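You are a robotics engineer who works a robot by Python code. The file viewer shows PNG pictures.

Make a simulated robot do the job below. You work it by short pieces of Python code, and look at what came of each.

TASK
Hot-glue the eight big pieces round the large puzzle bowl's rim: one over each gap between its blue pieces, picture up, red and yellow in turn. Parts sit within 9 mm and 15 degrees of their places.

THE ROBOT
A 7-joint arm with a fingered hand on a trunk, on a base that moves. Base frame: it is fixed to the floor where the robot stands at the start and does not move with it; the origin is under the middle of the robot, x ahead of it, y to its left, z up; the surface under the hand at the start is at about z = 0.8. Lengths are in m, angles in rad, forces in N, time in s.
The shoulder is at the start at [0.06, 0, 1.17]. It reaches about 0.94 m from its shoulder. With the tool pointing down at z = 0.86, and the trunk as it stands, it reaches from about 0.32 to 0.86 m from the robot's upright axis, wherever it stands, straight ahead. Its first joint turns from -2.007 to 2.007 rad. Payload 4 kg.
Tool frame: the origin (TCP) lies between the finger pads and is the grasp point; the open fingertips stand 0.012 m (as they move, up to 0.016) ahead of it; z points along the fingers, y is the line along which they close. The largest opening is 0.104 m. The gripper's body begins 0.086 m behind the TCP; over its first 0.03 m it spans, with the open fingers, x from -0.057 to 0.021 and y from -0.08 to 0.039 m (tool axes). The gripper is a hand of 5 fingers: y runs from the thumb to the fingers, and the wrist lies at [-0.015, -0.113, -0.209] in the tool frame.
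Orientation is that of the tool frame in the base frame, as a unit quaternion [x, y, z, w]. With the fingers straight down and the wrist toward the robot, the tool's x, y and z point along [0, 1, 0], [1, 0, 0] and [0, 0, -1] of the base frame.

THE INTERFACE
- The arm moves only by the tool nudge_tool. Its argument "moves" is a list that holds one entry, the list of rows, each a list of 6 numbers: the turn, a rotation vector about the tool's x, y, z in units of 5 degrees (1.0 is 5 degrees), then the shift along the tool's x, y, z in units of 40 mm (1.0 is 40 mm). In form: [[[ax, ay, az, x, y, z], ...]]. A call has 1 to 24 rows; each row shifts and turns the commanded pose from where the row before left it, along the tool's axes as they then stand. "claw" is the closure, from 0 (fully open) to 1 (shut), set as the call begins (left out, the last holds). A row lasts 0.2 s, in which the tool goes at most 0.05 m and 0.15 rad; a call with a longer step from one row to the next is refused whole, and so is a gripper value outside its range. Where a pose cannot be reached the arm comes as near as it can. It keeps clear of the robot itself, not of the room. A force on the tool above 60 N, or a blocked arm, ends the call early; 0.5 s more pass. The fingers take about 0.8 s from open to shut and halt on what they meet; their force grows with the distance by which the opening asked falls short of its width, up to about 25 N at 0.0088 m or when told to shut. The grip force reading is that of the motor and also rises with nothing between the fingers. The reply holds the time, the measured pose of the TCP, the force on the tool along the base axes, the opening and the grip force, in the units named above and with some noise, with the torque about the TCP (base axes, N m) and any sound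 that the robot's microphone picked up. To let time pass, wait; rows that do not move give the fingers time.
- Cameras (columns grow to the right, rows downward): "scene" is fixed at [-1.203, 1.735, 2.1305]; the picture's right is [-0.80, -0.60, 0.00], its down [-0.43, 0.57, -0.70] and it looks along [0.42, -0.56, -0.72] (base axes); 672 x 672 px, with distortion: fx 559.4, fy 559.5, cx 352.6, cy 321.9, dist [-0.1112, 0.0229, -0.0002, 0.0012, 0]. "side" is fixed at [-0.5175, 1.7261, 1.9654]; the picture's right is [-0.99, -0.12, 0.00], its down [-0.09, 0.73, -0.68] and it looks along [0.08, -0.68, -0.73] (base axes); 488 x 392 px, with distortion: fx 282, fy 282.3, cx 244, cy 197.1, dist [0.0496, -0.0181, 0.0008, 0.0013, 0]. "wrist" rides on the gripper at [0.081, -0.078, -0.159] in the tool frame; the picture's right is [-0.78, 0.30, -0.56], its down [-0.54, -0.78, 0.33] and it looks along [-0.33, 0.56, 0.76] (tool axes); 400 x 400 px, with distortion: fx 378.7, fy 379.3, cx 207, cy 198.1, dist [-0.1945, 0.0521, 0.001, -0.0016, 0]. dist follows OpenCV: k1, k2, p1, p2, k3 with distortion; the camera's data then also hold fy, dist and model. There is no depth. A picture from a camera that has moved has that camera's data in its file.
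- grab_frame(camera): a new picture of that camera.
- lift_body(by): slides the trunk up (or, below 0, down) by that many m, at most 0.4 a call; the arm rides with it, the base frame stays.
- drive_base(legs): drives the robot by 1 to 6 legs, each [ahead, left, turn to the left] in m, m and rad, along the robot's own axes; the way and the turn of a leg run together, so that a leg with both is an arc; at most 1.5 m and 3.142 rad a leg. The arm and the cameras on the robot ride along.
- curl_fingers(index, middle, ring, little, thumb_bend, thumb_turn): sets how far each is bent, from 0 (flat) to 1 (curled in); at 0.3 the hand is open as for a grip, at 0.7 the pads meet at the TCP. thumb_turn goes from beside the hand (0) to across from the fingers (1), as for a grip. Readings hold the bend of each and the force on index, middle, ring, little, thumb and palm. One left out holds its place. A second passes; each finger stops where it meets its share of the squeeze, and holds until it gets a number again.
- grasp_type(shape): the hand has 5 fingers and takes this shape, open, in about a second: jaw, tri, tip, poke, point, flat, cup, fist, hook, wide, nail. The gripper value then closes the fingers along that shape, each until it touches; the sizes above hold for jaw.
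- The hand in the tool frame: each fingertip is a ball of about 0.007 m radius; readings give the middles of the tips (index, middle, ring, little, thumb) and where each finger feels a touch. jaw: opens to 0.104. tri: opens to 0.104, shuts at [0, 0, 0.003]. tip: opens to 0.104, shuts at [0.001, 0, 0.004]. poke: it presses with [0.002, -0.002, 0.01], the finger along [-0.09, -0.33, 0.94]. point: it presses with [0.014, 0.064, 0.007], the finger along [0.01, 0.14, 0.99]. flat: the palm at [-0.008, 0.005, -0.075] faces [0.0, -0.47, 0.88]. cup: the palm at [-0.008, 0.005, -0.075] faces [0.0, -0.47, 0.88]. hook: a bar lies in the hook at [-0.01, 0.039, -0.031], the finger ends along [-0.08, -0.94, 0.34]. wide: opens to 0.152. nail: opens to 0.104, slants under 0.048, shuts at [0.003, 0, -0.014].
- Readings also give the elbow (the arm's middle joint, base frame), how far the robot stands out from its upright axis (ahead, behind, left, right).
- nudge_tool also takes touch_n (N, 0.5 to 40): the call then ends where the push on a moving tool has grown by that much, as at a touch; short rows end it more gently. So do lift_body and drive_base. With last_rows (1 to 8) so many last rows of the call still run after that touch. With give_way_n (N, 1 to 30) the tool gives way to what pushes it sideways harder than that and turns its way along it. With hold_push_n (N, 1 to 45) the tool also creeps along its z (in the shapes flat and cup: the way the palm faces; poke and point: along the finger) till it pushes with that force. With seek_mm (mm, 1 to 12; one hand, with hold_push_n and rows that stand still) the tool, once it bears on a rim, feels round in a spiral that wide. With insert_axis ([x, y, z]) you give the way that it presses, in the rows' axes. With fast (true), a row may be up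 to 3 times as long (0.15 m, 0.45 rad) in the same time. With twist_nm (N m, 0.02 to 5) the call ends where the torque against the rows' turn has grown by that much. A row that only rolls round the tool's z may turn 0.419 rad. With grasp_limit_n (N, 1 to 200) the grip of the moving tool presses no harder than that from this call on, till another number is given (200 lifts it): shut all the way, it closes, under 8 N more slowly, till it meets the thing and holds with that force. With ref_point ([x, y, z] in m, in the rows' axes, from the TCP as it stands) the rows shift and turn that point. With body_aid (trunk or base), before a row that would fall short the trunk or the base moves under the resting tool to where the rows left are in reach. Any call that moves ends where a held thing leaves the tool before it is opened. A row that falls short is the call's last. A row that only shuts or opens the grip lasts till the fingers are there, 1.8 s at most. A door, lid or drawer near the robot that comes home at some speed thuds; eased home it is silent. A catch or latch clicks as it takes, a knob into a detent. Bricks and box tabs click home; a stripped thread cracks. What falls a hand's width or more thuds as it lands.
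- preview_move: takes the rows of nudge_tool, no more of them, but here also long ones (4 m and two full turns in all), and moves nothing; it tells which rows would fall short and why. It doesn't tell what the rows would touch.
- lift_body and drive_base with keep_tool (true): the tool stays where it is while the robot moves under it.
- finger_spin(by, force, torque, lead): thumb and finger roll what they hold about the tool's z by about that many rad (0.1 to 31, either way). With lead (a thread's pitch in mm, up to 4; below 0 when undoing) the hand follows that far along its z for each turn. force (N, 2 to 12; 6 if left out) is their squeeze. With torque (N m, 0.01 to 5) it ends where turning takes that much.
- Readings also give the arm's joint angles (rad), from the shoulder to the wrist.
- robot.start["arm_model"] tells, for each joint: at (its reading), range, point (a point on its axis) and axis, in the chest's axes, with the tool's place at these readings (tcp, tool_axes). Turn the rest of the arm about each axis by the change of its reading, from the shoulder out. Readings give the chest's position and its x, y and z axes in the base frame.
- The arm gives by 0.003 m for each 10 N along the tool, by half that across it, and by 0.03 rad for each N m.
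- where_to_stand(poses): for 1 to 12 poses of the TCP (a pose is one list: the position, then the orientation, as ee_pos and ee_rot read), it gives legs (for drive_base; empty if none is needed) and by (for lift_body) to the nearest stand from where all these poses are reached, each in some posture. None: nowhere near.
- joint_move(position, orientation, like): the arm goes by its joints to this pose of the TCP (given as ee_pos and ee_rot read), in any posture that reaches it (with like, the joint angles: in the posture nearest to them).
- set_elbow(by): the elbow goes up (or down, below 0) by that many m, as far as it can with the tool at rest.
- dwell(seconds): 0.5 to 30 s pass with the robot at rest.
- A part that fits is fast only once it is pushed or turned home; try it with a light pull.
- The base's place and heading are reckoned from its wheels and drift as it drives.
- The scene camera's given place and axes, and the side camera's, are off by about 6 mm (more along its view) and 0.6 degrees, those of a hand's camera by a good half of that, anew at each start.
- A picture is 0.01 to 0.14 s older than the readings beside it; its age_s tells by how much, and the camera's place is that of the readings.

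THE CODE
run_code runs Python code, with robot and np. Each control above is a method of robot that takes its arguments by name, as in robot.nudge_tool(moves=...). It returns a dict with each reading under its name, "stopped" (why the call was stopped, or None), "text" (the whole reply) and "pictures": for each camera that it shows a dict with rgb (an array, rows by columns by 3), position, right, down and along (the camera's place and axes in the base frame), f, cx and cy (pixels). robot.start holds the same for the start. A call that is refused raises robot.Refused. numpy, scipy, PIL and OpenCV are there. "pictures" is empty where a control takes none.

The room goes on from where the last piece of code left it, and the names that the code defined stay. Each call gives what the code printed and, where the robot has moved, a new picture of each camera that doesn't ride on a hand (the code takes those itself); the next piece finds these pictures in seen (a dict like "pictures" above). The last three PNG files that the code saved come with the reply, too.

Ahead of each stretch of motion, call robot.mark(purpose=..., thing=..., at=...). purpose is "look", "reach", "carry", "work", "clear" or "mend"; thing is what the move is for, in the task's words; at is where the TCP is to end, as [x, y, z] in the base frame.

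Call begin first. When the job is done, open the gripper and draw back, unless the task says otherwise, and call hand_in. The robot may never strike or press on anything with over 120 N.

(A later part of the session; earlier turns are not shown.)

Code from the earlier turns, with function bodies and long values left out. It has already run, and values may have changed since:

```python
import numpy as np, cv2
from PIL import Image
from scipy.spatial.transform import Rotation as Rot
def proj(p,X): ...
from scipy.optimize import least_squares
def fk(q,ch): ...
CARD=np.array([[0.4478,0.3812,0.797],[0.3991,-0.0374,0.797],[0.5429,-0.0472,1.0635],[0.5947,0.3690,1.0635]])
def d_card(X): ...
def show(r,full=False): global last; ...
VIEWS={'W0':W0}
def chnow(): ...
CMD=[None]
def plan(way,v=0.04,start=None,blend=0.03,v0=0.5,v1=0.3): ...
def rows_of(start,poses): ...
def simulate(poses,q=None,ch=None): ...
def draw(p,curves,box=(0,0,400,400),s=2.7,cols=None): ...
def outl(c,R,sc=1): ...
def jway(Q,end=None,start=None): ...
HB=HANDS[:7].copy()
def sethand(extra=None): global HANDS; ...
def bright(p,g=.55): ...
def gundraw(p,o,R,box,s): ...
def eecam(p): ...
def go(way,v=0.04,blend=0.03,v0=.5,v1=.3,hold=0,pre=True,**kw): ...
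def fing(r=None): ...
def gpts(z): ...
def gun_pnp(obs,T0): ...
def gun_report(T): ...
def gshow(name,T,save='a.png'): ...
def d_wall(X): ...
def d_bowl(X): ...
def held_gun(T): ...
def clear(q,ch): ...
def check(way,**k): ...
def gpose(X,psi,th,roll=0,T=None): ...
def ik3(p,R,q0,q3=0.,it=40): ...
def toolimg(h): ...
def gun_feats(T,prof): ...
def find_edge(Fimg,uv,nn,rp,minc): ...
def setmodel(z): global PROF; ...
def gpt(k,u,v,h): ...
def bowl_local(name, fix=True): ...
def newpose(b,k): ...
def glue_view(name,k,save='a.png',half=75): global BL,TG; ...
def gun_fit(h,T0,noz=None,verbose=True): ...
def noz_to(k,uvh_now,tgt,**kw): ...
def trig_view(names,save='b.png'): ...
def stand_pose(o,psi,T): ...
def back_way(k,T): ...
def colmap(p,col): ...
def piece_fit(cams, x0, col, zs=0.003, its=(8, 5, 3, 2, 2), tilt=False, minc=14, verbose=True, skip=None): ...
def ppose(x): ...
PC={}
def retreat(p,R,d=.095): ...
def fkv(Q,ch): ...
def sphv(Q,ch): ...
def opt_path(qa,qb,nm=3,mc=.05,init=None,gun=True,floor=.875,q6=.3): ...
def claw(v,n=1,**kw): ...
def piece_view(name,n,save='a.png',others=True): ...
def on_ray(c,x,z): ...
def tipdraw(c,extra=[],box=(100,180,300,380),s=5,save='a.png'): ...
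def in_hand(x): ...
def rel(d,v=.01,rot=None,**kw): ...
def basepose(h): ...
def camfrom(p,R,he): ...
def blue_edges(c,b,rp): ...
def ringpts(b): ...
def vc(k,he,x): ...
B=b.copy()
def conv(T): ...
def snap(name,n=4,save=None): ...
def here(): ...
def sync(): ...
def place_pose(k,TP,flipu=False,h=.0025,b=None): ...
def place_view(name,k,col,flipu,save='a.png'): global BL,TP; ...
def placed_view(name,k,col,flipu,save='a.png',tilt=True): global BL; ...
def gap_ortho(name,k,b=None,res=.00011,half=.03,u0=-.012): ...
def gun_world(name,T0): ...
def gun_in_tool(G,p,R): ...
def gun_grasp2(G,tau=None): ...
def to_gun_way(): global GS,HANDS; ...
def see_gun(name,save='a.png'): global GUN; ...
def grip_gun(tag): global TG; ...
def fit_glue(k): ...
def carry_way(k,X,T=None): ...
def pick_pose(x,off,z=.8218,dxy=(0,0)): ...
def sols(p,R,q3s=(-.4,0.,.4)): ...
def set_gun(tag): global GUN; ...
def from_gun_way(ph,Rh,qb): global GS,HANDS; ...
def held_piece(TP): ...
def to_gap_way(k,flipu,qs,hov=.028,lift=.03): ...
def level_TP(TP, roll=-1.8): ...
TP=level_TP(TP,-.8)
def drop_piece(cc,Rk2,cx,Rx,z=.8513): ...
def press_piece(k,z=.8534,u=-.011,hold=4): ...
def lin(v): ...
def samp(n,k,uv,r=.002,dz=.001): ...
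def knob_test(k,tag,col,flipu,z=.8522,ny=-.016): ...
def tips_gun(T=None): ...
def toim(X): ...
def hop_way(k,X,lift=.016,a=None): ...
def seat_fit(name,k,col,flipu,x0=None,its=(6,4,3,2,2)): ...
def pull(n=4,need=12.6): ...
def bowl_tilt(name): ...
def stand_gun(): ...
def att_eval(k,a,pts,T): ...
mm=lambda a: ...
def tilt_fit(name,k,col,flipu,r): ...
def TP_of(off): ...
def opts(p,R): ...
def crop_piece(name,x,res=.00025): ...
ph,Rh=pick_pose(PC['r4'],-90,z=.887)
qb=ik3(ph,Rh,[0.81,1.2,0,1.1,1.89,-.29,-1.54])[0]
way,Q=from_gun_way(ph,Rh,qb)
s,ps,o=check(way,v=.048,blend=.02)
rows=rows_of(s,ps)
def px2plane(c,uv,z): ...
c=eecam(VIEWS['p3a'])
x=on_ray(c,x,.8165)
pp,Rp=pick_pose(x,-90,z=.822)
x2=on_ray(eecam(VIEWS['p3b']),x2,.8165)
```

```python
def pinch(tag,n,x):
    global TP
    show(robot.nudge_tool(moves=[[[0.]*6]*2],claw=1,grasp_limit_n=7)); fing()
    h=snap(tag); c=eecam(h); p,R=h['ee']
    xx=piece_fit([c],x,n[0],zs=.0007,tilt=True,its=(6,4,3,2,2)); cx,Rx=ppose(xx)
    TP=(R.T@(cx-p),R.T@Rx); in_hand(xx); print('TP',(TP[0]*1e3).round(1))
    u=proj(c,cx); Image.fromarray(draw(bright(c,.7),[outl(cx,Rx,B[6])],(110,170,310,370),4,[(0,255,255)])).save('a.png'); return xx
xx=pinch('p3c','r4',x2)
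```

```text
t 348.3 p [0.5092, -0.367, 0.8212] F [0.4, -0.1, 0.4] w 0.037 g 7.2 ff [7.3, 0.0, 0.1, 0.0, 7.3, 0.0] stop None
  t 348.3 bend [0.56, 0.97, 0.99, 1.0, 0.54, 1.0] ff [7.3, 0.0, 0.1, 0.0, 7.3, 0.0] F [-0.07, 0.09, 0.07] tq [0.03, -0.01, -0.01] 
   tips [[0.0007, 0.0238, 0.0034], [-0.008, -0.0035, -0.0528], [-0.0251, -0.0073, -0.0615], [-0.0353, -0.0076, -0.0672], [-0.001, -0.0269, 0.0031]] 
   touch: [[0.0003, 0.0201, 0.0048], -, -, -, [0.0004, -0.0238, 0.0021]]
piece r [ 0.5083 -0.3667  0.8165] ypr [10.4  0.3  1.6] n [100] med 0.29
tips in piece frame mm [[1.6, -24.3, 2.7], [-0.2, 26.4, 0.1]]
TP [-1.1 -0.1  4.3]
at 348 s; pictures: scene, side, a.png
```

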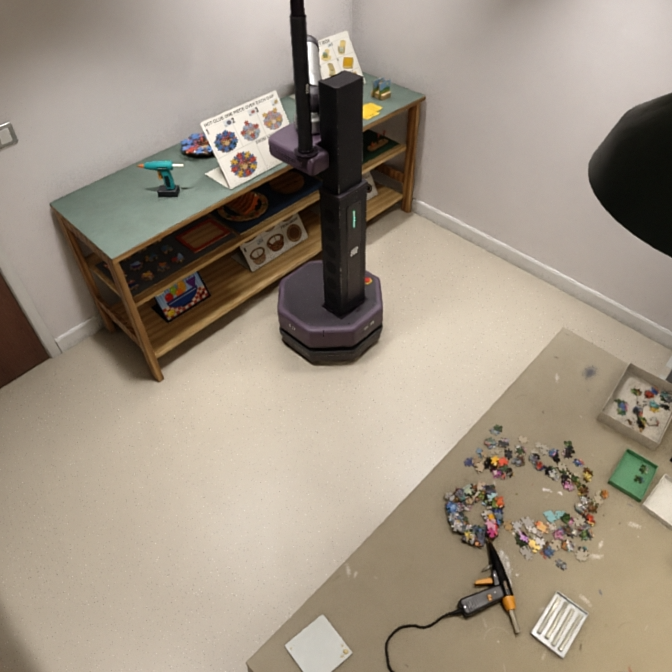

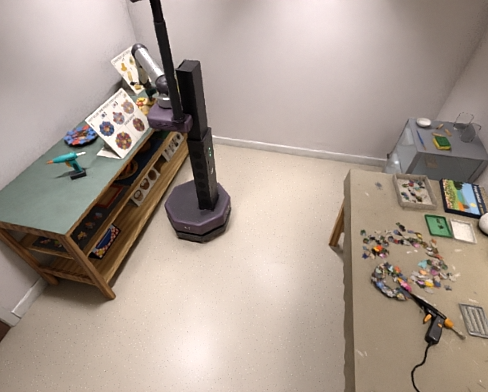

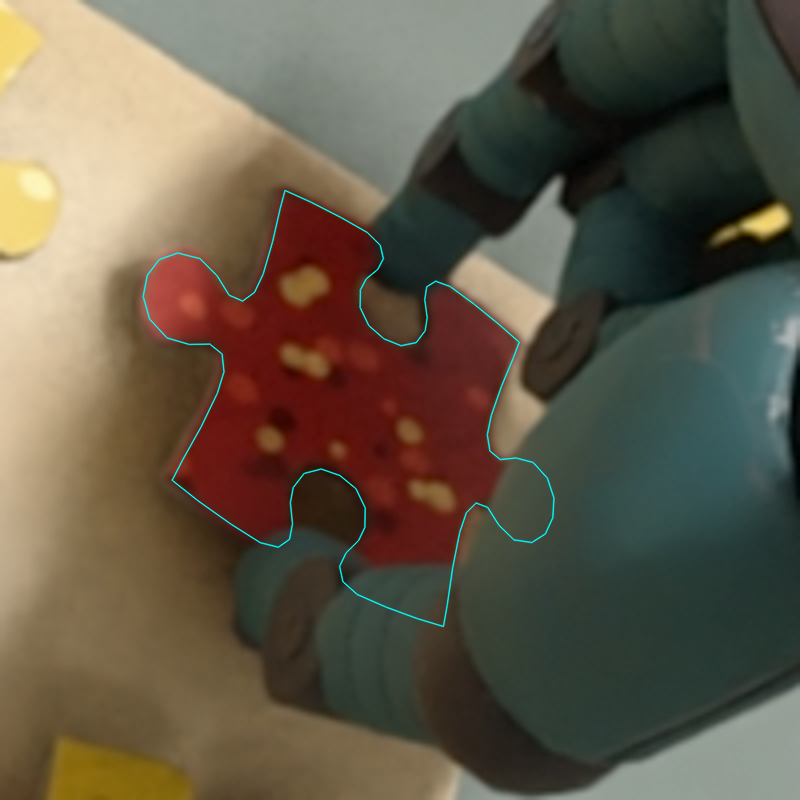

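```python
STG={4:(.001,-.007),6:(0.0001,-.0086)}
def stage_frame(k,b=None):
    cc,Rk=newpose(B if b is None else b,k); s=STG[k]; 
    return cc+Rk@[s[0],s[1],0],Rk@Rot.from_euler('z',s[2] if len(s)>2 else 0).as_matrix()
def stage_pose(k,TP,flipu=True,h=.0025):
    cc,Rk=stage_frame(k)
    if flipu: Rk=Rk@np.diag([-1,-1,1.])
    R=Rk@TP[1].T; return cc+[0,0,h]-R@TP[0],R
def to_stage_way(k,qs,hov=.026,lift=.03,flipu=True,nm=2,init=None):
    sethand(held_piece(TP)); p,R=CMD[0]; pp,Rp=stage_pose(k,TP,flipu); w0=[(p+[0,0,lift],R)]
    qa=simulate(plan(w0)[1])[-1,5:]; pe=(pp+[0,0,hov+.025],Rp); qb=ik3(*pe,qs,qs[2])[0]; print('qb',qb.round(2))
    Q=opt_path(qa,qb,gun=False,q6=-9,floor=.87,nm=nm,mc=.05,init=init)
    return w0+jway(Q,pe,start=w0[0])+[(pp+[0,0,hov],Rp)]
TP=level_TP(TP,-.8); ch=chnow()
for v in [-.007,.007]:
    STG[4]=(.001,v); sethand(held_piece(TP))
    for q3 in [-.3,0,.3]:
        q=ik3(*stage_pose(4,TP,h=.009),[-0.32,1.27,0,1.12,2.29,-0.98,-0.95],q3)[0]; print(v,q.round(2),np.round(clear(q,ch),3))
STG[4]=(.001,-.007)
way=to_stage_way(4,[-0.32,1.27,0,1.12,2.29,-0.98,-0.95]); s,ps,o=check(way,v=.046,blend=.02); print(o[::2].round(3))
```

```text
-0.007 [-0.49  1.29 -0.3   1.13  2.66 -0.88 -1.12] [ 0.018  0.15   0.038 -0.002]
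-0.007 [-0.33  1.26  0.    1.13  2.31 -0.98 -0.96] [ 0.022  0.15   0.038 -0.002]
-0.007 [-0.17  1.29  0.3   1.13  2.01 -1.11 -0.86] [ 0.023  0.15   0.038 -0.002]
0.007 [-0.47  1.29 -0.3   1.13  2.65 -0.87 -1.13] [ 0.021  0.146  0.038 -0.002]
0.007 [-0.31  1.26  0.    1.13  2.3  -0.97 -0.97] [ 0.025  0.146  0.038 -0.002]
0.007 [-0.14  1.29  0.3   1.13  2.   -1.1  -0.87] [ 0.026  0.146  0.038 -0.002]
qb [-0.33  1.16  0.    1.18  2.33 -1.01 -1.  ]
opt: card 0.049 wall 0.136 low 0.840 gun 1.000 len 0.63 [[0.51, -0.37, 0.85], [0.56, -0.3, 0.88], [0.61, -0.23, 0.9], [0.64, -0.14, 0.9], [0.67, -0.06, 0.9], [0.69, 0.03, 0.9], [0.71, 0.12, 0.9], [0.72, 0.21, 0.9]]
17 rows; ikerr 0.0 clear card/wall/table/bowl [0.035  0.1357 0.0344 0.0173] q [-0.28  1.22  0.09  1.15  2.23 -1.03 -0.94] maxdq [0.08 0.04 0.03 0.02 0.03 0.1  0.07] q2max 1.26
[[ 0.     0.144  0.283  0.034  0.416  0.732  1.264 -0.094  1.151  2.062 -0.277 -1.608]
 [ 0.     0.094  0.231  0.063  0.365  0.626  1.194 -0.029  1.178  2.123 -0.461 -1.604]
 [ 0.     0.054  0.188  0.081  0.309  0.5    1.144  0.019  1.201  2.178 -0.627 -1.569]
 [ 0.     0.05   0.16   0.088  0.254  0.364  1.114  0.045  1.229  2.212 -0.748 -1.489]
 [ 0.     0.064  0.144  0.087  0.174  0.214  1.104  0.056  1.255  2.225 -0.831 -1.366]
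 [ 0.     0.068  0.137  0.084  0.095  0.058  1.113  0.064  1.26   2.229 -0.899 -1.228]
 [ 0.     0.064  0.137  0.083  0.043 -0.095  1.133  0.077  1.234  2.232 -0.967 -1.102]
 [ 0.     0.054  0.145  0.082  0.042 -0.231  1.157  0.092  1.195  2.237 -1.03  -0.997]
 [ 0.     0.035  0.15   0.057  0.017 -0.281  1.221  0.089  1.154  2.229 -1.029 -0.942]]
at 348 s; pictures: none, as the robot has not moved
```

```python
c=seen['scene']; print([px2plane(c,uv,.803).round(3) for uv in [(206,172),(229,189)]],CARD)
Image.fromarray(np.hstack([draw(seen['scene'],[],(170,80,310,220),5),draw(seen['side'],[],(50,70,150,170),7)])).save('a.png')
```

```text
[array([0.685, 0.338]), array([0.493, 0.376])] [[ 0.4478  0.3812  0.797 ]
 [ 0.3991 -0.0374  0.797 ]
 [ 0.5429 -0.0472  1.0635]
 [ 0.5947  0.369   1.0635]]
at 348 s; pictures: a.png
```

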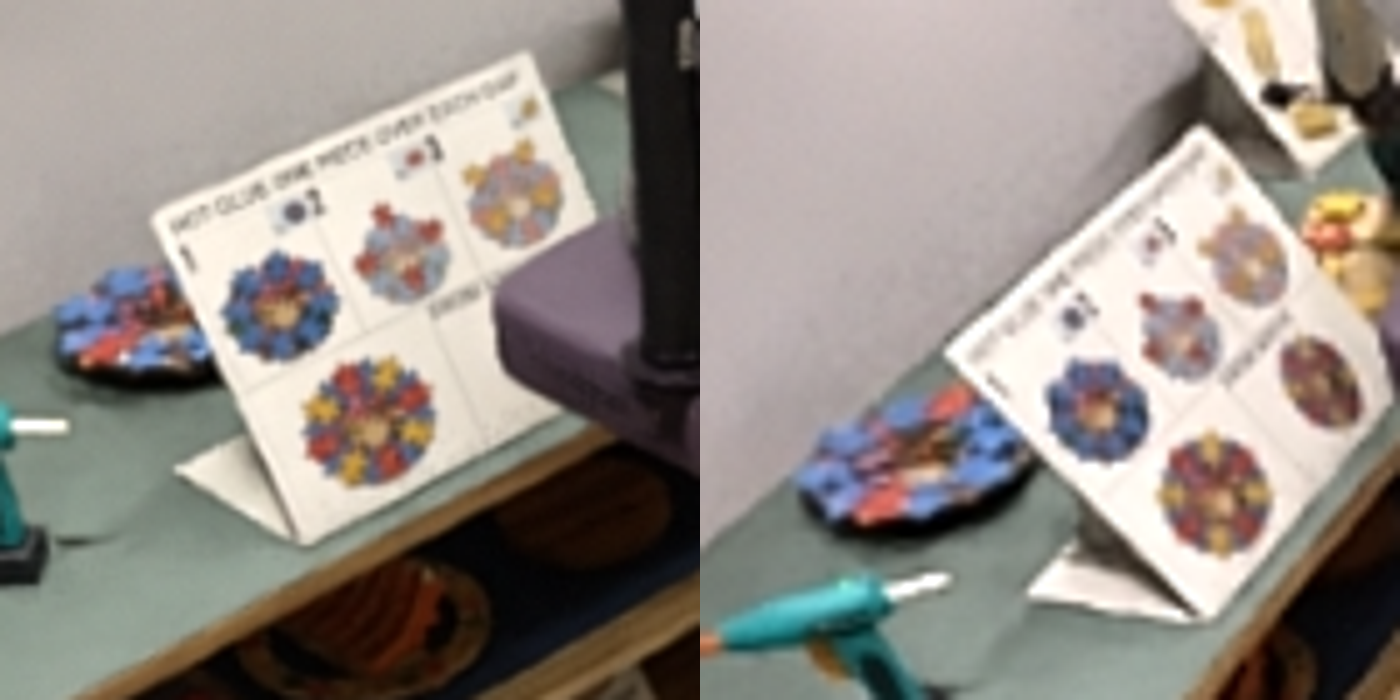

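```python
robot.mark(purpose='carry',thing='red piece to its gap',at=stage_pose(4,TP,h=.009)[0].round(3).tolist())
go(way,v=.046,blend=.02,v1=.25); sync()
cc,Rk2,cx,Rx=place_view('l4a',4,'r',True); fing()
```

```text
t 352.7 p [0.7137, 0.2094, 0.8715] F [0.5, 0.5, -1.1] w 0.0351 g 7.6 ff [7.7, 0.0, 0.0, 0.1, 7.2, 0.1] stop None
  err [-0.0017  0.0031  0.0008] [ 0.0021 -0.0026  0.0005] q [-0.281, 1.203, 0.084, 1.176, 2.232, -1.018, -0.939]
   ['touch: [[-0.0003, 0.0208, 0.0041], -, -, -, [0.0006, -0.0234, 0.0034]]']
bowl local d(mm) [ 0.1  1.3 -0.6] dphi -0.49 n 488 med 0.39
piece r [0.7128 0.2099 0.8683] ypr [9.  0.5 2.9] n [80] med 0.35
piece in gap frame (u,v,h) mm [ 2.1 -8.9 31. ] ypr [-0.1  0.5  2.9] TP [-0.8 -0.7  4.3]
  t 352.7 bend [0.56, 1.0, 1.0, 1.0, 0.56, 1.0] ff [7.7, 0.0, 0.0, 0.1, 7.2, 0.1] F [0.5, 0.5, -1.1] tq [-0.02, -0.02, 0.01] 
   tips [[0.0007, 0.0238, 0.0034], [-0.008, -0.0013, -0.0589], [-0.0249, -0.0047, -0.0642], [-0.0365, -0.0061, -0.0706], [-0.001, -0.0269, 0.0031]] 
   touch: [[-0.0003, 0.0208, 0.0041], -, -, -, [0.0006, -0.0234, 0.0034]]
at 353 s; pictures: scene, side, a.png
```

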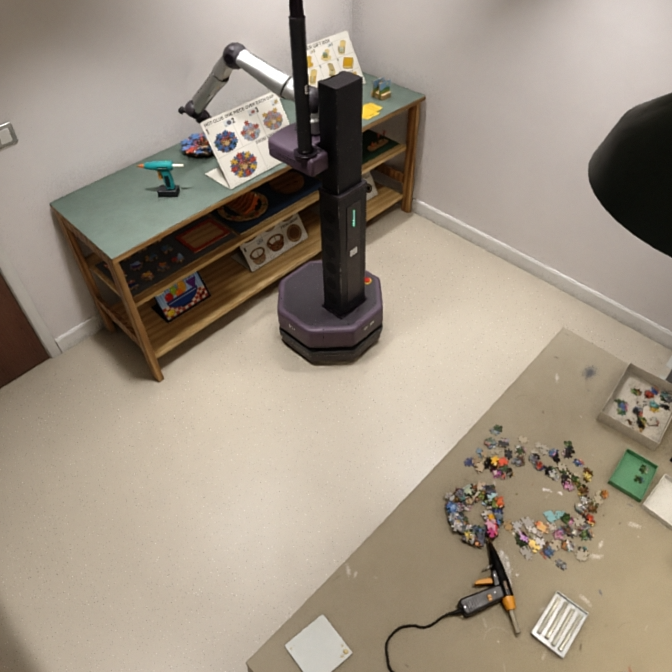

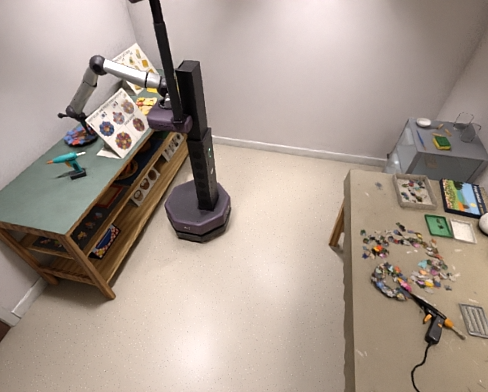

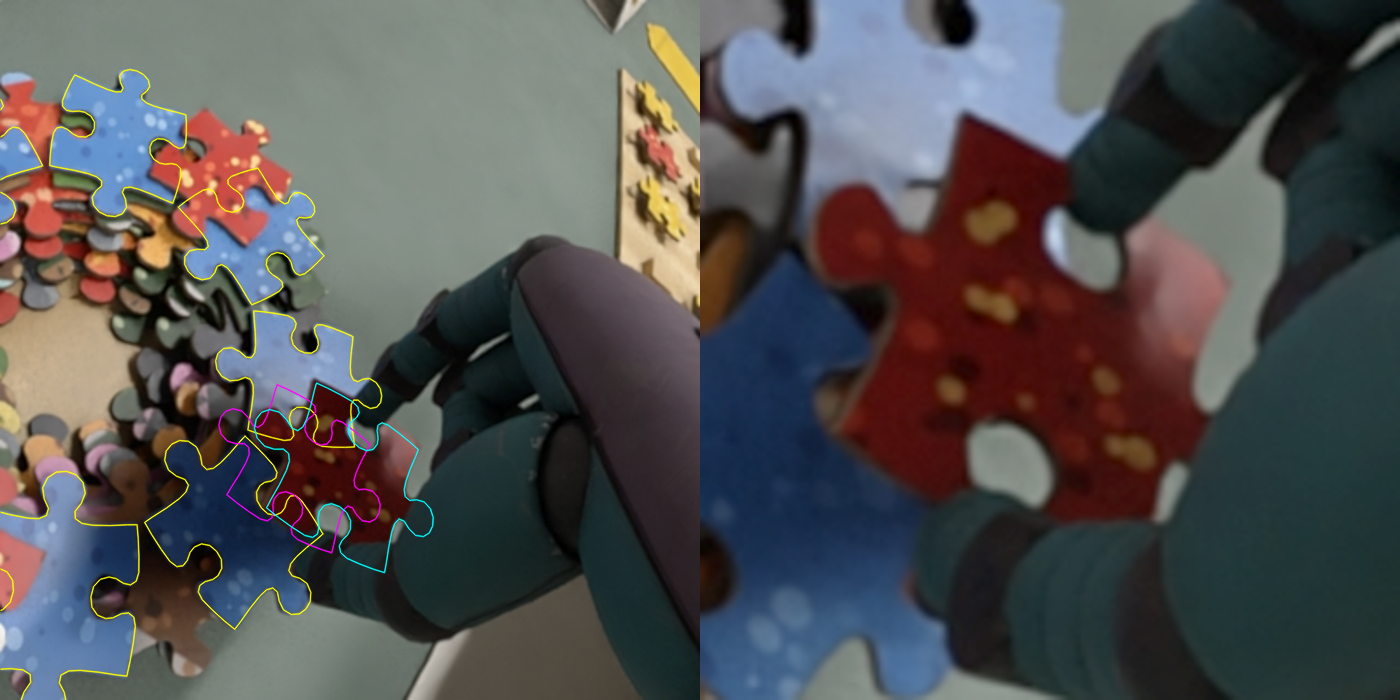

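```python
def stage_drop(k,Rk2,cx,Rx,z=.851,claw=.5):
    cs,Rs=stage_frame(k,BL); Rs=Rs@np.diag([-1,-1,1.]) if Rs[:,0]@Rk2[:,0]<0 else Rs
    p,R=CMD[0]; dy=Rot.from_matrix(Rs.T@Rx).as_euler('ZYX')[0]; Rz=Rot.from_euler('z',-dy).as_matrix()
    pn=cs+Rz@(p-cx); pn[2]=z
    robot.mark(purpose='carry',thing='piece onto the rim',at=pn.round(3).tolist())
    go([(pn+[0,0,.008],Rz@R),(pn,Rz@R)],v=.011,blend=.004,v0=.8,v1=.35)
    robot.mark(purpose='clear',thing='piece',at=pn.round(3).tolist())
    show(robot.nudge_tool(moves=[[[0.]*6]*1],claw=claw))
stage_drop(4,Rk2,cx,Rx); fing()
x=placed_view('l4b',4,'r',True)
```

```text
t 354.0 p [0.7143, 0.2057, 0.8519] F [-0.1, 0.0, 0.2] w 0.0351 g 7.3 ff [7.8, 0.0, 0.0, 0.0, 7.2, 0.0] stop None
  err [-0.0008 -0.002   0.0009] [-0.0004  0.0004 -0.0007] q [-0.29, 1.255, 0.063, 1.145, 2.239, -0.993, -0.932]
   ['touch: [[0.0001, 0.0212, 0.003], -, -, -, [-0.0007, -0.023, 0.0021]]']
t 355.5 p [0.7143, 0.2056, 0.8516] F [1.5, -0.7, 0.4] w 0.0538 g 0.0 ff [0.0, 0.0, 0.1, 0.0, 0.1, 0.0] stop None
  t 355.5 bend [0.49, 0.93, 0.96, 0.98, 0.49, 1.0] ff [0.0, 0.0, 0.1, 0.0, 0.1, 0.0] F [-0.16, -0.05, 0.0] tq [0.0, -0.03, -0.03] 
   tips [[0.0007, 0.0331, 0.0042], [-0.0096, -0.0032, -0.0481], [-0.0246, -0.0076, -0.0563], [-0.0372, -0.0082, -0.0639], [0.0006, -0.0337, 0.003]]
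bowl local d(mm) [-0.3  0.7  0.4] dphi -0.44 n 444 med 0.38
piece r [0.7143 0.2067 0.8407] ypr [ 9.9 -1.  -0.9] n [106] med 0.48
piece in gap frame (u,v,h) mm [ 0.7 -6.1  2.3] ypr [ 0.7 -1.  -0.9]
at 356 s; pictures: scene, side, a.png
```

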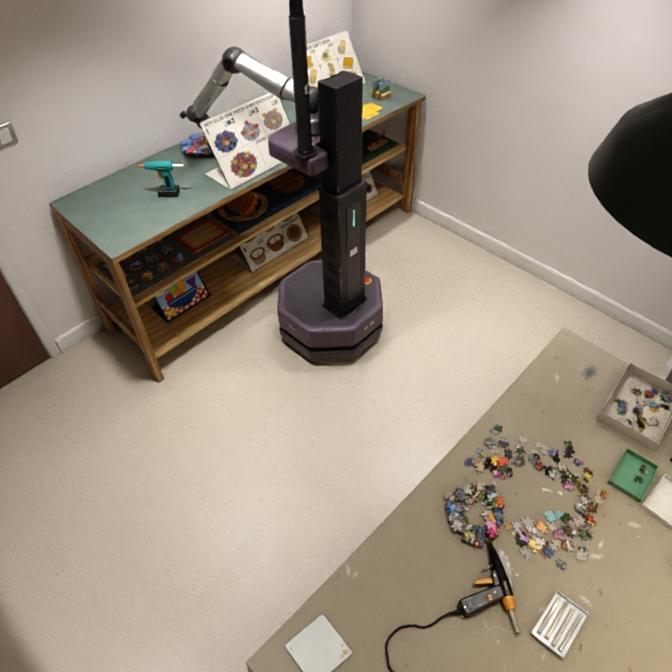

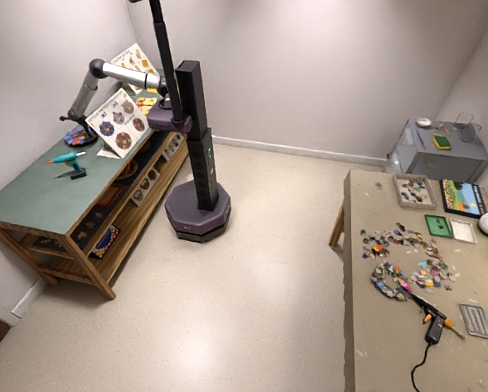

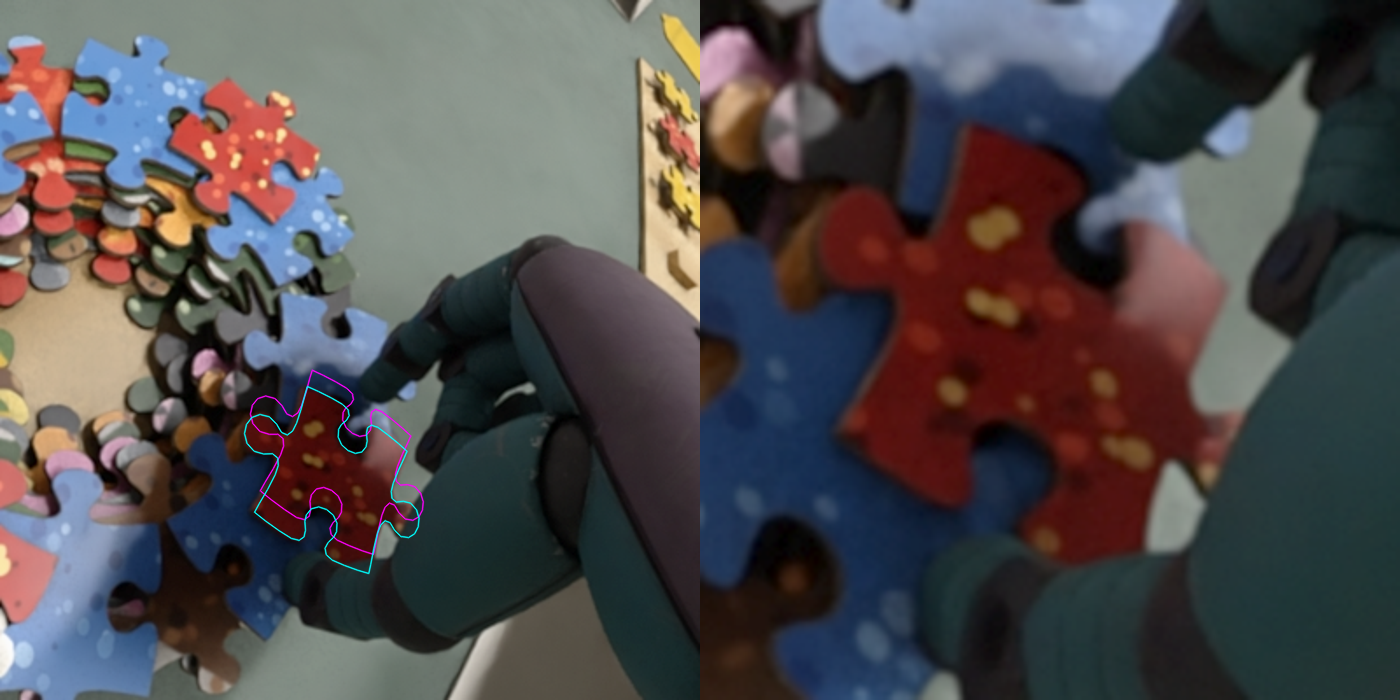

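```python
SEAT={4:np.array([.0007,-.0061,.012]),6:np.array([.0001,-.0086,-.017])}
def to_pick_way(n,off,qs,z=.887,lift=.03,nm=2,init=None):
    sethand(); p,R=CMD[0]; w0=[(p+[0,0,lift],R)]; qa=simulate(plan(w0)[1])[-1,5:]
    pe=pick_pose(PC[n],off,z=z); qb=ik3(*pe,qs,qs[2])[0]; print('qb',qb.round(2))
    Q=opt_path(qa,qb,gun=False,q6=-9,floor=.875,nm=nm,mc=.05,init=init)
    return w0+jway(Q,pe,start=w0[0])
sync(); ch=chnow()
way1=to_pick_way('r5',206,[0.52,1.5,0,0.6,2.46,-1.31,-1.07]); s,ps1,o1=check(way1,v=.046,blend=.02)
TPs=TP_of(206); STG[0]=(-.001,-.007)
HANDS=np.vstack([HB,[[0,.03,.003,.008],[0,-.03,.003,.008],[.005,.04,-.035,.012],[-.03,.03,-.04,.01],[-.048,.022,-.082,.012]],held_piece(TPs)])
for v in [-.007,.007]:
  STG[0]=(-.001,v)
  for q3 in [-.6,-.3,0,.3,.6]:
    q,e=ik3(*stage_pose(0,TPs,h=.009),[-0.03,1.64,0,0.3,0.64,0.75,-1.08],q3); print(v,q.round(2),round(e,4),np.round(clear(q,ch),3))
STG[0]=(-.001,-.007)
p0,R0=pick_pose(PC['r5'],206,z=.855); qa=ik3(p0,R0,o1[-1,5:],o1[-1,7])[0]
pe,Re=stage_pose(0,TPs,h=.05)
for qs in ([-0.03,1.5,0,0.4,0.64,0.75,-1.08],[-0.03,1.5,0,0.4,-2.5,-0.75,2.06]):
    qb=ik3(pe,Re,qs,0)[0]; Q=opt_path(qa,qb,gun=False,q6=-9,floor=.87,nm=2,mc=.05)
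    w=jway(Q,(pe,Re),start=(p0,R0)); s,ps=plan(w,start=(p0,R0),v=.046,blend=.02); o=simulate(ps,q=qa); print(len(ps)); print(o[::2].round(2))
```

```text
qb [ 0.52  1.42  0.    0.65  2.46 -1.32 -1.08]
opt: card 0.040 wall 0.123 low 0.869 gun 1.000 len 0.51 [[0.71, 0.21, 0.88], [0.7, 0.13, 0.89], [0.69, 0.07, 0.89], [0.67, -0.0, 0.89], [0.65, -0.08, 0.89], [0.62, -0.15, 0.89], [0.6, -0.21, 0.89], [0.57, -0.28, 0.89]]
14 rows; ikerr 0.0001 clear card/wall/table/bowl [0.0387 0.1231 0.0629 0.023 ] q [ 0.5   1.42 -0.07  0.65  2.53 -1.3  -1.1 ] maxdq [0.07 0.04 0.01 0.08 0.03 0.03 0.01] q2max 1.42
-0.007 [-0.12  1.66 -0.6   0.33  1.31  0.83 -1.17] 0.0 [ 0.017  0.006  0.038 -0.002]
-0.007 [-0.07  1.63 -0.3   0.33  0.98  0.79 -1.14] 0.0 [ 0.022  0.006  0.038 -0.002]
-0.007 [-0.02  1.63  0.    0.32  0.64  0.75 -1.09] 0.0001 [ 0.024  0.006  0.038 -0.002]
-0.007 [ 0.02  1.63  0.3   0.33  0.29  0.73 -1.03] 0.0 [ 0.022  0.006  0.038 -0.002]
-0.007 [ 0.07  1.66  0.6   0.33 -0.07  0.72 -0.95] 0.0 [ 0.017  0.006  0.038 -0.002]
0.007 [-0.15  1.64 -0.6   0.38  1.33  0.81 -1.19] 0.0 [ 0.022  0.01   0.038 -0.002]
0.007 [-0.1   1.61 -0.3   0.38  1.    0.76 -1.15] 0.0 [ 0.028  0.01   0.038 -0.002]
0.007 [-0.04  1.6   0.    0.38  0.65  0.72 -1.09] 0.0 [ 0.03   0.01   0.038 -0.002]
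0.007 [ 0.01  1.61  0.3   0.38  0.29  0.69 -1.01] 0.0 [ 0.028  0.01   0.038 -0.002]
0.007 [ 0.06  1.64  0.6   0.38 -0.08  0.68 -0.92] 0.0 [ 0.022  0.01   0.038 -0.002]
opt: card 0.047 wall 0.006 low 0.843 gun 1.000 len 0.61 [[0.57, -0.28, 0.86], [0.63, -0.22, 0.88], [0.69, -0.15, 0.9], [0.74, -0.08, 0.92], [0.77, -0.0, 0.91], [0.79, 0.08, 0.9], [0.84, 0.16, 0.89], [0.88, 0.22, 0.89]]
24
[[ 0.    0.05  0.16  0.05  0.32  0.47  1.46 -0.07  0.65  2.51 -1.24 -1.12]
 [ 0.    0.05  0.14  0.06  0.29  0.39  1.36 -0.06  0.81  2.45 -1.09 -1.21]
 [ 0.    0.06  0.12  0.08  0.26  0.31  1.27 -0.05  0.97  2.36 -0.93 -1.28]
 [ 0.    0.07  0.12  0.09  0.22  0.24  1.19 -0.05  1.1   2.26 -0.75 -1.33]
 [ 0.    0.06  0.13  0.1   0.18  0.18  1.13 -0.08  1.21  2.13 -0.55 -1.34]
 [ 0.    0.06  0.13  0.1   0.15  0.12  1.1  -0.13  1.29  1.98 -0.33 -1.34]
 [ 0.    0.05  0.11  0.1   0.11  0.07  1.09 -0.19  1.34  1.85 -0.1  -1.35]
 [ 0.    0.05  0.1   0.09  0.08  0.21  1.09  0.05  1.33  1.63 -0.04 -1.48]
 [ 0.    0.05  0.09  0.08  0.05  0.51  1.24  0.63  1.24  1.84 -0.25 -2.3 ]
 [ 0.    0.05  0.07  0.08  0.04  0.55  1.45  0.98  1.07  1.97 -0.44 -2.91]
 [ 0.05  0.04  0.05  0.09  0.05  0.52  1.61  1.27  0.98  1.63 -0.58 -2.97]
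 [ 0.09  0.06  0.03  0.1   0.06  0.44  1.53  1.15  0.97  1.63 -0.48 -2.97]]
opt: card 0.047 wall 0.006 low 0.843 gun 1.000 len 0.68 [[0.57, -0.28, 0.86], [0.65, -0.23, 0.91], [0.72, -0.15, 0.97], [0.75, -0.08, 1.01], [0.77, -0.0, 1.01], [0.8, 0.08, 0.98], [0.85, 0.16, 0.94], [0.88, 0.22, 0.89]]
25
[[ 0.    0.05  0.16  0.05  0.32  0.47  1.45 -0.09  0.67  2.5  -1.21 -1.08]
 [ 0.    0.06  0.14  0.08  0.3   0.37  1.32 -0.13  0.88  2.4  -0.99 -1.05]
 [ 0.    0.07  0.14  0.11  0.28  0.25  1.2  -0.18  1.08  2.27 -0.77 -0.99]
 [ 0.    0.07  0.14  0.14  0.26  0.12  1.1  -0.28  1.26  2.09 -0.54 -0.89]
 [ 0.    0.06  0.15  0.16  0.23 -0.07  1.06 -0.5   1.41  1.83 -0.28 -0.63]
 [ 0.    0.05  0.13  0.18  0.21 -0.07  0.98 -0.43  1.52  0.89 -0.28  0.07]
 [ 0.    0.05  0.12  0.19  0.19  0.12  0.9  -0.15  1.58  0.4  -0.39  0.17]
 [ 0.    0.05  0.11  0.19  0.17  0.27  0.89  0.06  1.58  0.01 -0.39  0.2 ]
 [ 0.    0.05  0.1   0.18  0.15  0.43  0.95  0.29  1.51 -0.37 -0.28  0.21]
 [ 0.    0.07  0.08  0.16  0.12  0.58  1.13  0.65  1.36 -0.76 -0.03  0.16]
 [ 0.    0.07  0.06  0.13  0.09  0.6   1.43  1.07  1.1  -0.95  0.35 -0.18]
 [ 0.    0.05  0.02  0.1   0.06  0.39  1.61  1.25  0.74 -0.92  0.64 -0.54]
 [ 0.    0.03  0.01  0.08  0.04  0.19  1.67  1.27  0.44 -0.91  0.78 -0.71]]
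at 356 s; pictures: none, as the robot has not moved
```

```python
STG[0]=(-.001,.007)
def lin_eval(qs,n=14):
    Q=np.vstack([np.linspace(a,b,n) for a,b in zip(qs[:-1],qs[1:])]); X,r,p,R=sphv(Q,ch)
    return Q,(d_card(X)-r).min(1),(d_wall(X)-r).min(1),(X[...,2]-r).min(1),p,R
def opt_mid(qa,qb,q6min=.4,mc=.05,floor=.87,sgn=1,init=None,n=14):
    _,c0,w0,f0,_,_=lin_eval([qa,qb],2); tt=np.linspace(0,1,2*n); w=np.clip(np.minimum(tt,1-tt)*5,0,1)
    lim=lambda e,m: m*w+(1-w)*np.minimum(m,np.where(tt<.5,e[0],e[1]))
    def f(z):
        Q,c,wl,fl,p,R=lin_eval([qa,z,qb],n); dR=(Rot.from_matrix(R[:-1]).inv()*Rot.from_matrix(R[1:])).as_rotvec()
        return np.r_[np.diff(p,axis=0).ravel()*3,dR.ravel()*.7,np.diff(Q,axis=0).ravel()*.35,z[2]*.5,12*np.clip(lim(c0,mc)-c,0,None),12*np.clip(lim(w0,.05)-wl,0,None),12*np.clip(lim(f0,floor)-fl,0,None),10*np.clip(q6min-sgn*z[5],0,None)]
    z=least_squares(f,(np.array(qa)+qb)/2+[0,-.3,0,.6,0,0,0] if init is None else init,max_nfev=60).x
    Q,c,wl,fl,p,R=lin_eval([qa,z,qb],n); print('mid',z.round(2),'card %.3f wall %.3f low %.3f'%(c.min(),wl.min(),fl.min())); print(np.c_[p,c,wl,fl,np.degrees(np.arccos(-R[:,2,2]))][::2].round(3)); return z
p0,R0=pick_pose(PC['r5'],206,z=.87); qa=ik3(p0,R0,o1[-1,5:],o1[-1,7])[0]
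pe,Re=stage_pose(0,TPs,h=.05); qb=ik3(pe,Re,[-0.03,1.5,0,0.4,0.64,0.75,-1.08],0)[0]
zm=opt_mid(qa,qb)
pm,Rm=fk(zm,ch)[:2]; w=jway(np.linspace(zm,qb,12),(pe,Re),start=(pm,Rm)); s,ps=plan(w,start=(pm,Rm),v=.04,blend=.02); o=simulate(ps,q=zm); print(o.round(3))
```

```text
mid [ 0.11  0.85 -0.25  1.62  1.9   0.4  -1.43] card 0.048 wall 0.010 low 0.857
[[ 0.57  -0.278  0.87   0.059  0.173  0.857  1.792]
 [ 0.618 -0.278  0.889  0.061  0.146  0.875  6.302]
 [ 0.666 -0.259  0.911  0.065  0.131  0.895 10.747]
 [ 0.707 -0.22   0.933  0.068  0.131  0.916 14.019]
 [ 0.736 -0.162  0.952  0.067  0.138  0.934 16.523]
 [ 0.747 -0.09   0.97   0.061  0.129  0.951 19.001]
 [ 0.738 -0.006  0.988  0.053  0.141  0.968 22.359]
 [ 0.725  0.037  0.998  0.048  0.156  0.977 24.607]
 [ 0.77   0.077  0.987  0.072  0.113  0.967 22.78 ]
 [ 0.805  0.118  0.973  0.092  0.082  0.955 20.371]
 [ 0.831  0.156  0.957  0.102  0.062  0.94  17.311]
 [ 0.85   0.188  0.94   0.103  0.042  0.923 13.559]
 [ 0.865  0.213  0.921  0.097  0.027  0.906  9.111]
 [ 0.876  0.229  0.902  0.083  0.015  0.889  4.081]]
[[ 0.     0.056  0.141  0.172  0.148  0.1    0.879 -0.234  1.566  1.844  0.416 -1.415]
 [ 0.     0.067  0.122  0.168  0.136  0.088  0.923 -0.22   1.488  1.758  0.439 -1.391]
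 [ 0.     0.077  0.103  0.162  0.124  0.067  0.977 -0.213  1.395  1.663  0.472 -1.361]
 [ 0.     0.088  0.087  0.155  0.115  0.04   1.034 -0.215  1.299  1.575  0.511 -1.334]
 [ 0.     0.096  0.073  0.146  0.107  0.011  1.093 -0.225  1.199  1.495  0.554 -1.311]
 [ 0.     0.102  0.062  0.137  0.097 -0.019  1.155 -0.239  1.095  1.422  0.599 -1.291]
 [ 0.     0.104  0.05   0.127  0.087 -0.049  1.22  -0.259  0.985  1.354  0.644 -1.273]
 [ 0.     0.101  0.037  0.116  0.076 -0.078  1.288 -0.284  0.868  1.289  0.687 -1.255]
 [ 0.     0.094  0.026  0.104  0.064 -0.104  1.36  -0.316  0.744  1.227  0.729 -1.235]
 [ 0.     0.086  0.018  0.093  0.053 -0.123  1.425 -0.35   0.633  1.176  0.76  -1.214]
 [ 0.     0.074  0.013  0.084  0.044 -0.135  1.475 -0.381  0.545  1.137  0.782 -1.194]
 [ 0.     0.065  0.01   0.079  0.039 -0.14   1.509 -0.403  0.484  1.111  0.796 -1.179]]
at 356 s; pictures: none, as the robot has not moved
```

```python
sethand()
robot.mark(purpose='reach',thing='red piece',at=pick_pose(PC['r5'],206,z=.822)[0].round(3).tolist())
go(way1,v=.046,blend=.02,v0=.35,v1=.25,claw=.40); sync()
x=piece_view('p4a','r5'); x=on_ray(eecam(VIEWS['p4a']),x,.8165); print(x)
```

```text
t 359.9 p [0.5727, -0.2805, 0.8867] F [-0.3, 0.3, -0.6] w 0.0627 g 0.1 ff [0.0, 0.0, 0.0, 0.0, 0.0, 0.1] stop None
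  err [ 0.0031 -0.0023 -0.0003] [-0.0044  0.0032  0.0095] q [0.51, 1.435, -0.019, 0.628, 2.473, -1.318, -1.094]
piece r [ 0.57   -0.2748  0.8148] ypr [14.8  0.  -0. ] n [119] med 0.32
[ 0.5709 -0.2749  0.8165  0.2586  0.     -0.    ]
at 360 s; pictures: scene, side, a.png
```

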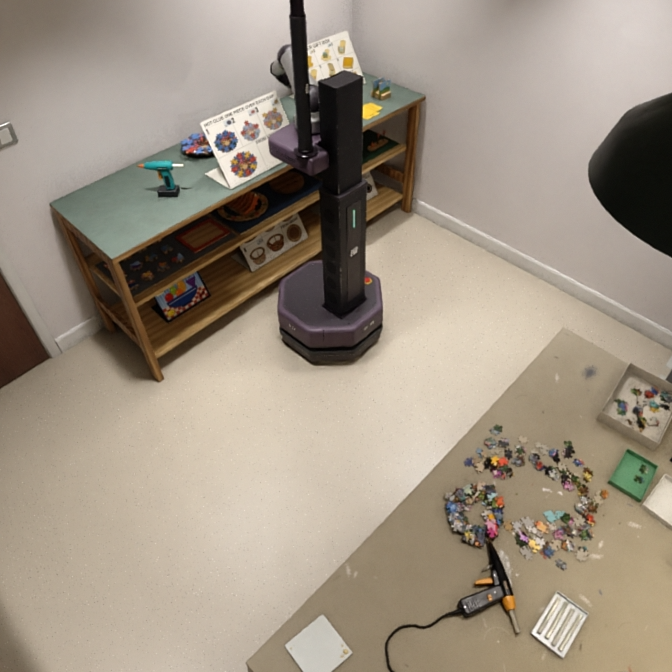

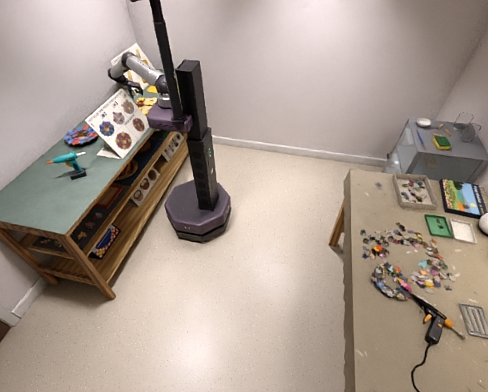

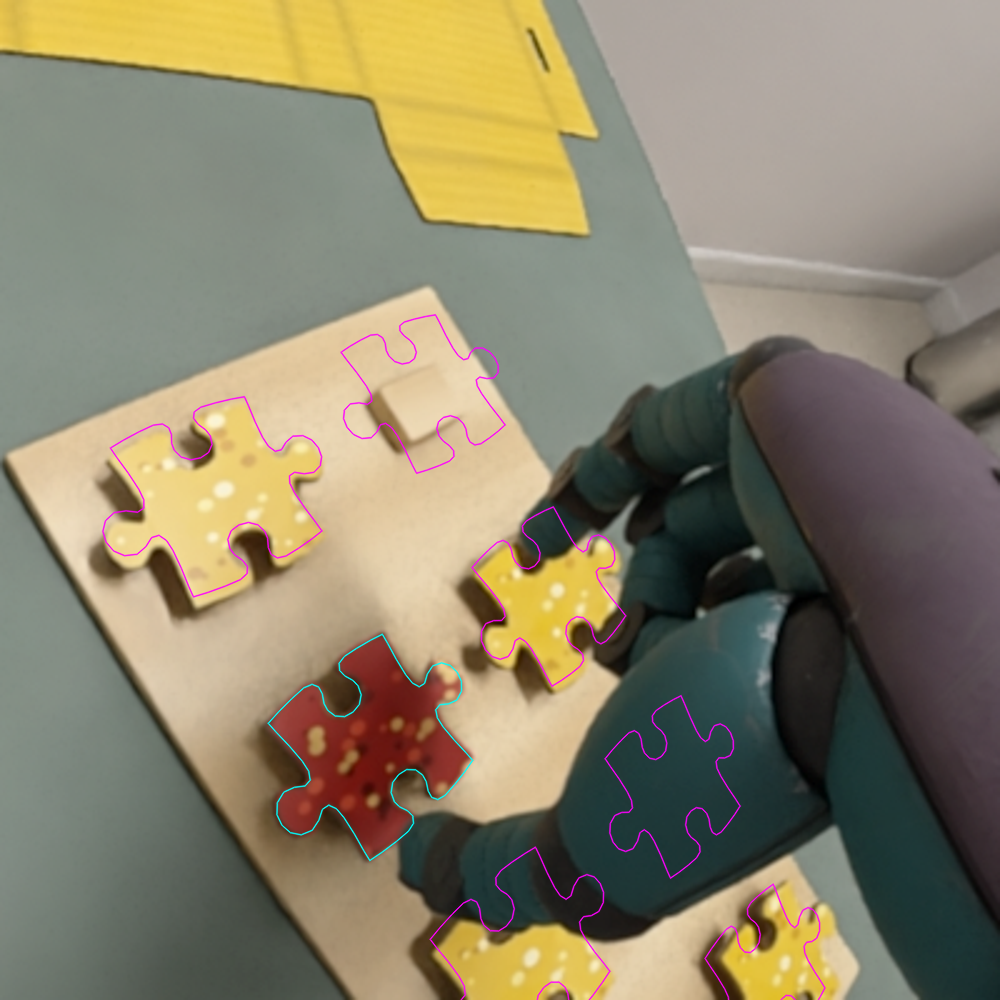

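```python
pp,Rp=pick_pose(x,205,z=.8218); way=[(pp+[0,0,.022],Rp),(pp,Rp)]; check(way,v=.022,blend=.01)
go(way,v=.022,blend=.01,v0=.6,v1=.25)
x2=piece_view('p4b','r5',others=False); x2=on_ray(eecam(VIEWS['p4b']),x2,.8165); print(x2); in_hand(x2); fing()
```

```text
5 rows; ikerr 0.0002 clear card/wall/table/bowl [0.0257 0.1703 0.0078 0.3107] q [ 0.51  1.59 -0.02  0.51  2.48 -1.31 -1.05] maxdq [0.   0.04 0.   0.03 0.   0.   0.02] q2max 1.59
t 361.4 p [0.5702, -0.2744, 0.8225] F [0.0, 0.0, -0.3] w 0.0627 g 0.0 ff [0.0, 0.0, 0.1, 0.0, 0.1, 0.0] stop None
  err [-0.0007  0.0005  0.0007] [ 0.0043 -0.0013  0.0004] q [0.527, 1.587, 0.052, 0.506, 2.412, -1.323, -1.042]
piece r [ 0.5696 -0.2748  0.8163] ypr [15.3  0.  -0. ] n [119] med 0.43
[ 0.5697 -0.2748  0.8165  0.2672  0.     -0.    ]
tips in piece frame mm [[-34.7, -15.7, 3.7], [35.1, 16.1, 2.4]]
  t 361.4 bend [0.45, 0.93, 0.95, 0.96, 0.46, 1.0] ff [0.0, 0.0, 0.1, 0.0, 0.1, 0.0] F [0.0, 0.0, -0.3] tq [0.0, 0.01, 0.02] 
   tips [[-0.0001, 0.0386, 0.0034], [-0.0096, -0.0032, -0.0481], [-0.0259, -0.0068, -0.0549], [-0.0364, -0.0086, -0.0619], [-0.0001, -0.0381, 0.0025]]
at 361 s; pictures: scene, side, a.png
```

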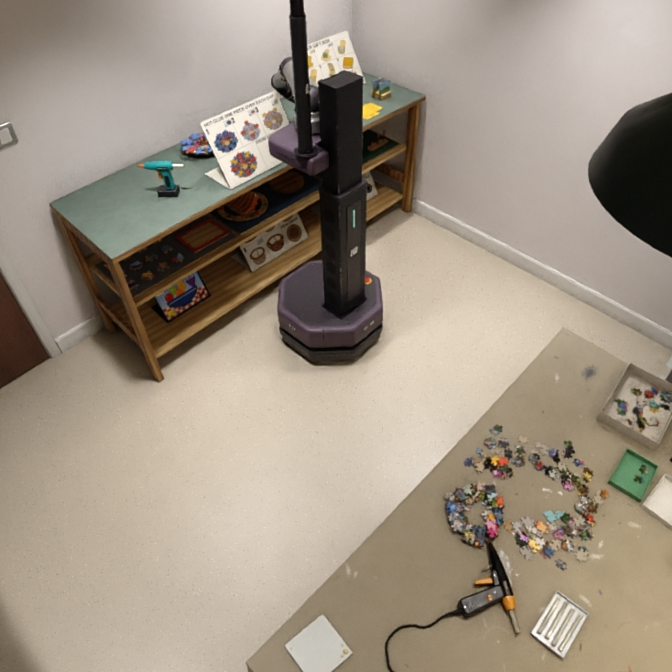

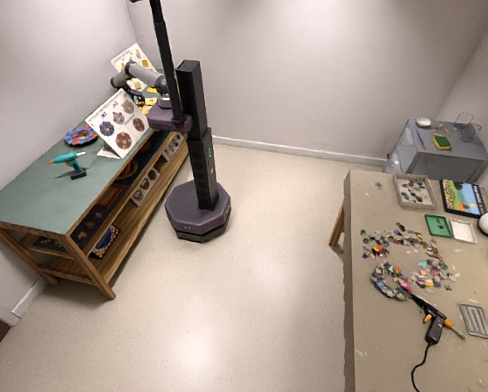

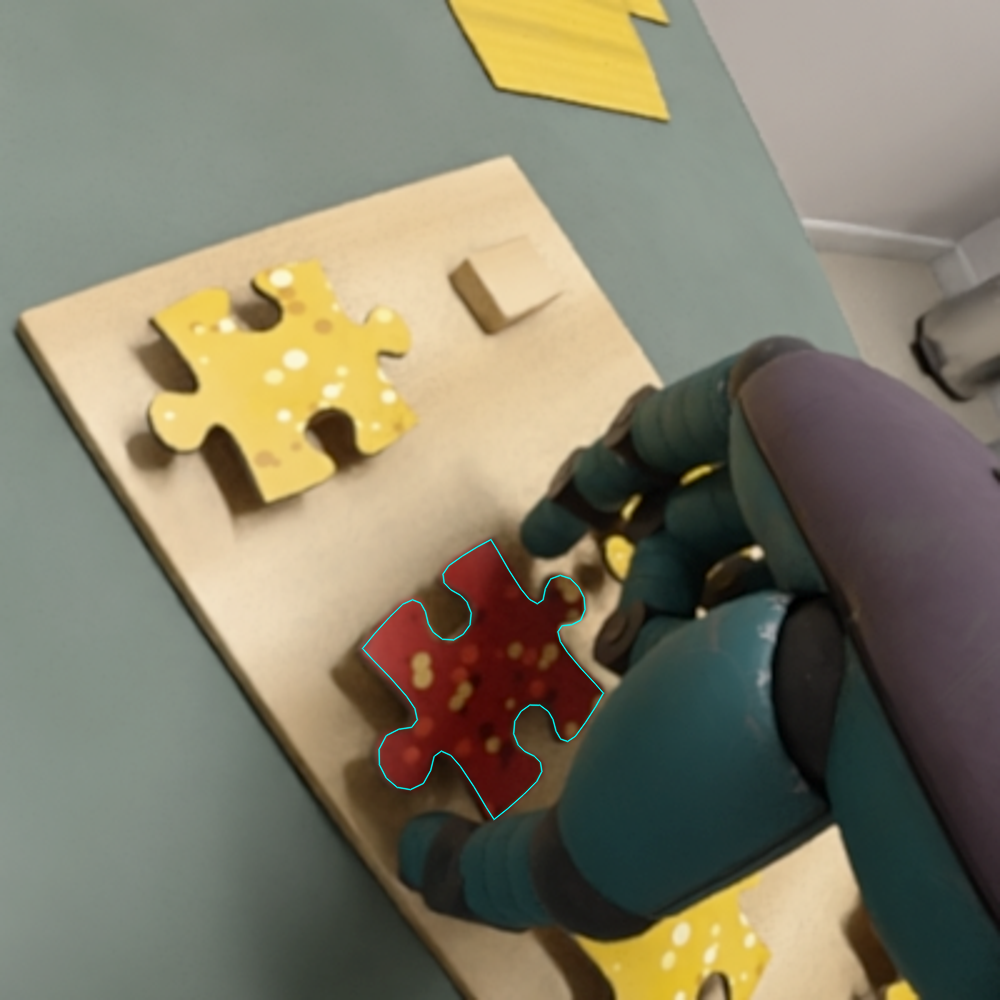

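```python
def pinch(tag,n,x,d=(0,0,0)):
    global TP
    p,R=CMD[0]; d=np.array(d,float); rows=rows_of((p,R),[(p+d,R)])+[[0.]*6]
    show(robot.nudge_tool(moves=[rows],claw=1,grasp_limit_n=7)); CMD[0]=(p+d,R); fing()
    h=snap(tag); c=eecam(h); p,R=h['ee']
    xx=piece_fit([c],x,n[0],zs=.0007,tilt=True,its=(6,4,3,2,2)); cx,Rx=ppose(xx)
    TP=(R.T@(cx-p),R.T@Rx); in_hand(xx); print('TP',(TP[0]*1e3).round(1))
    u=proj(c,cx); Image.fromarray(draw(bright(c,.7),[outl(cx,Rx,B[6])],(110,170,310,370),4,[(0,255,255)])).save('a.png'); return xx
xx=pinch('p4c','r5',x2,(0,0,-.0014))
```

```text
t 362.4 p [0.5701, -0.2749, 0.8191] F [0.7, -0.9, -0.5] w 0.0435 g 5.7 ff [1.6, 0.0, 0.0, 0.0, 1.6, 0.0] stop None
  t 362.4 bend [0.53, 0.93, 0.95, 0.96, 0.53, 1.0] ff [1.6, 0.0, 0.0, 0.0, 1.6, 0.0] F [0.7, -0.9, -0.5] tq [0.0, -0.02, 0.01] 
   tips [[-0.0003, 0.0285, 0.0037], [-0.0096, -0.0032, -0.0481], [-0.0259, -0.0068, -0.0549], [-0.0364, -0.0086, -0.0619], [-0.0001, -0.0328, 0.0026]] 
   touch: [[0.0012, 0.0247, 0.0027], -, -, -, [-0.0005, -0.0276, 0.0027]]
piece r [ 0.5699 -0.2741  0.8164] ypr [14.7 -0.2 -0.7] n [97] med 0.33
tips in piece frame mm [[-26.0, -12.7, -0.3], [29.6, 13.2, -0.7]]
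TP [-0.9 -0.2  3.4]
at 362 s; pictures: scene, side, a.png
```

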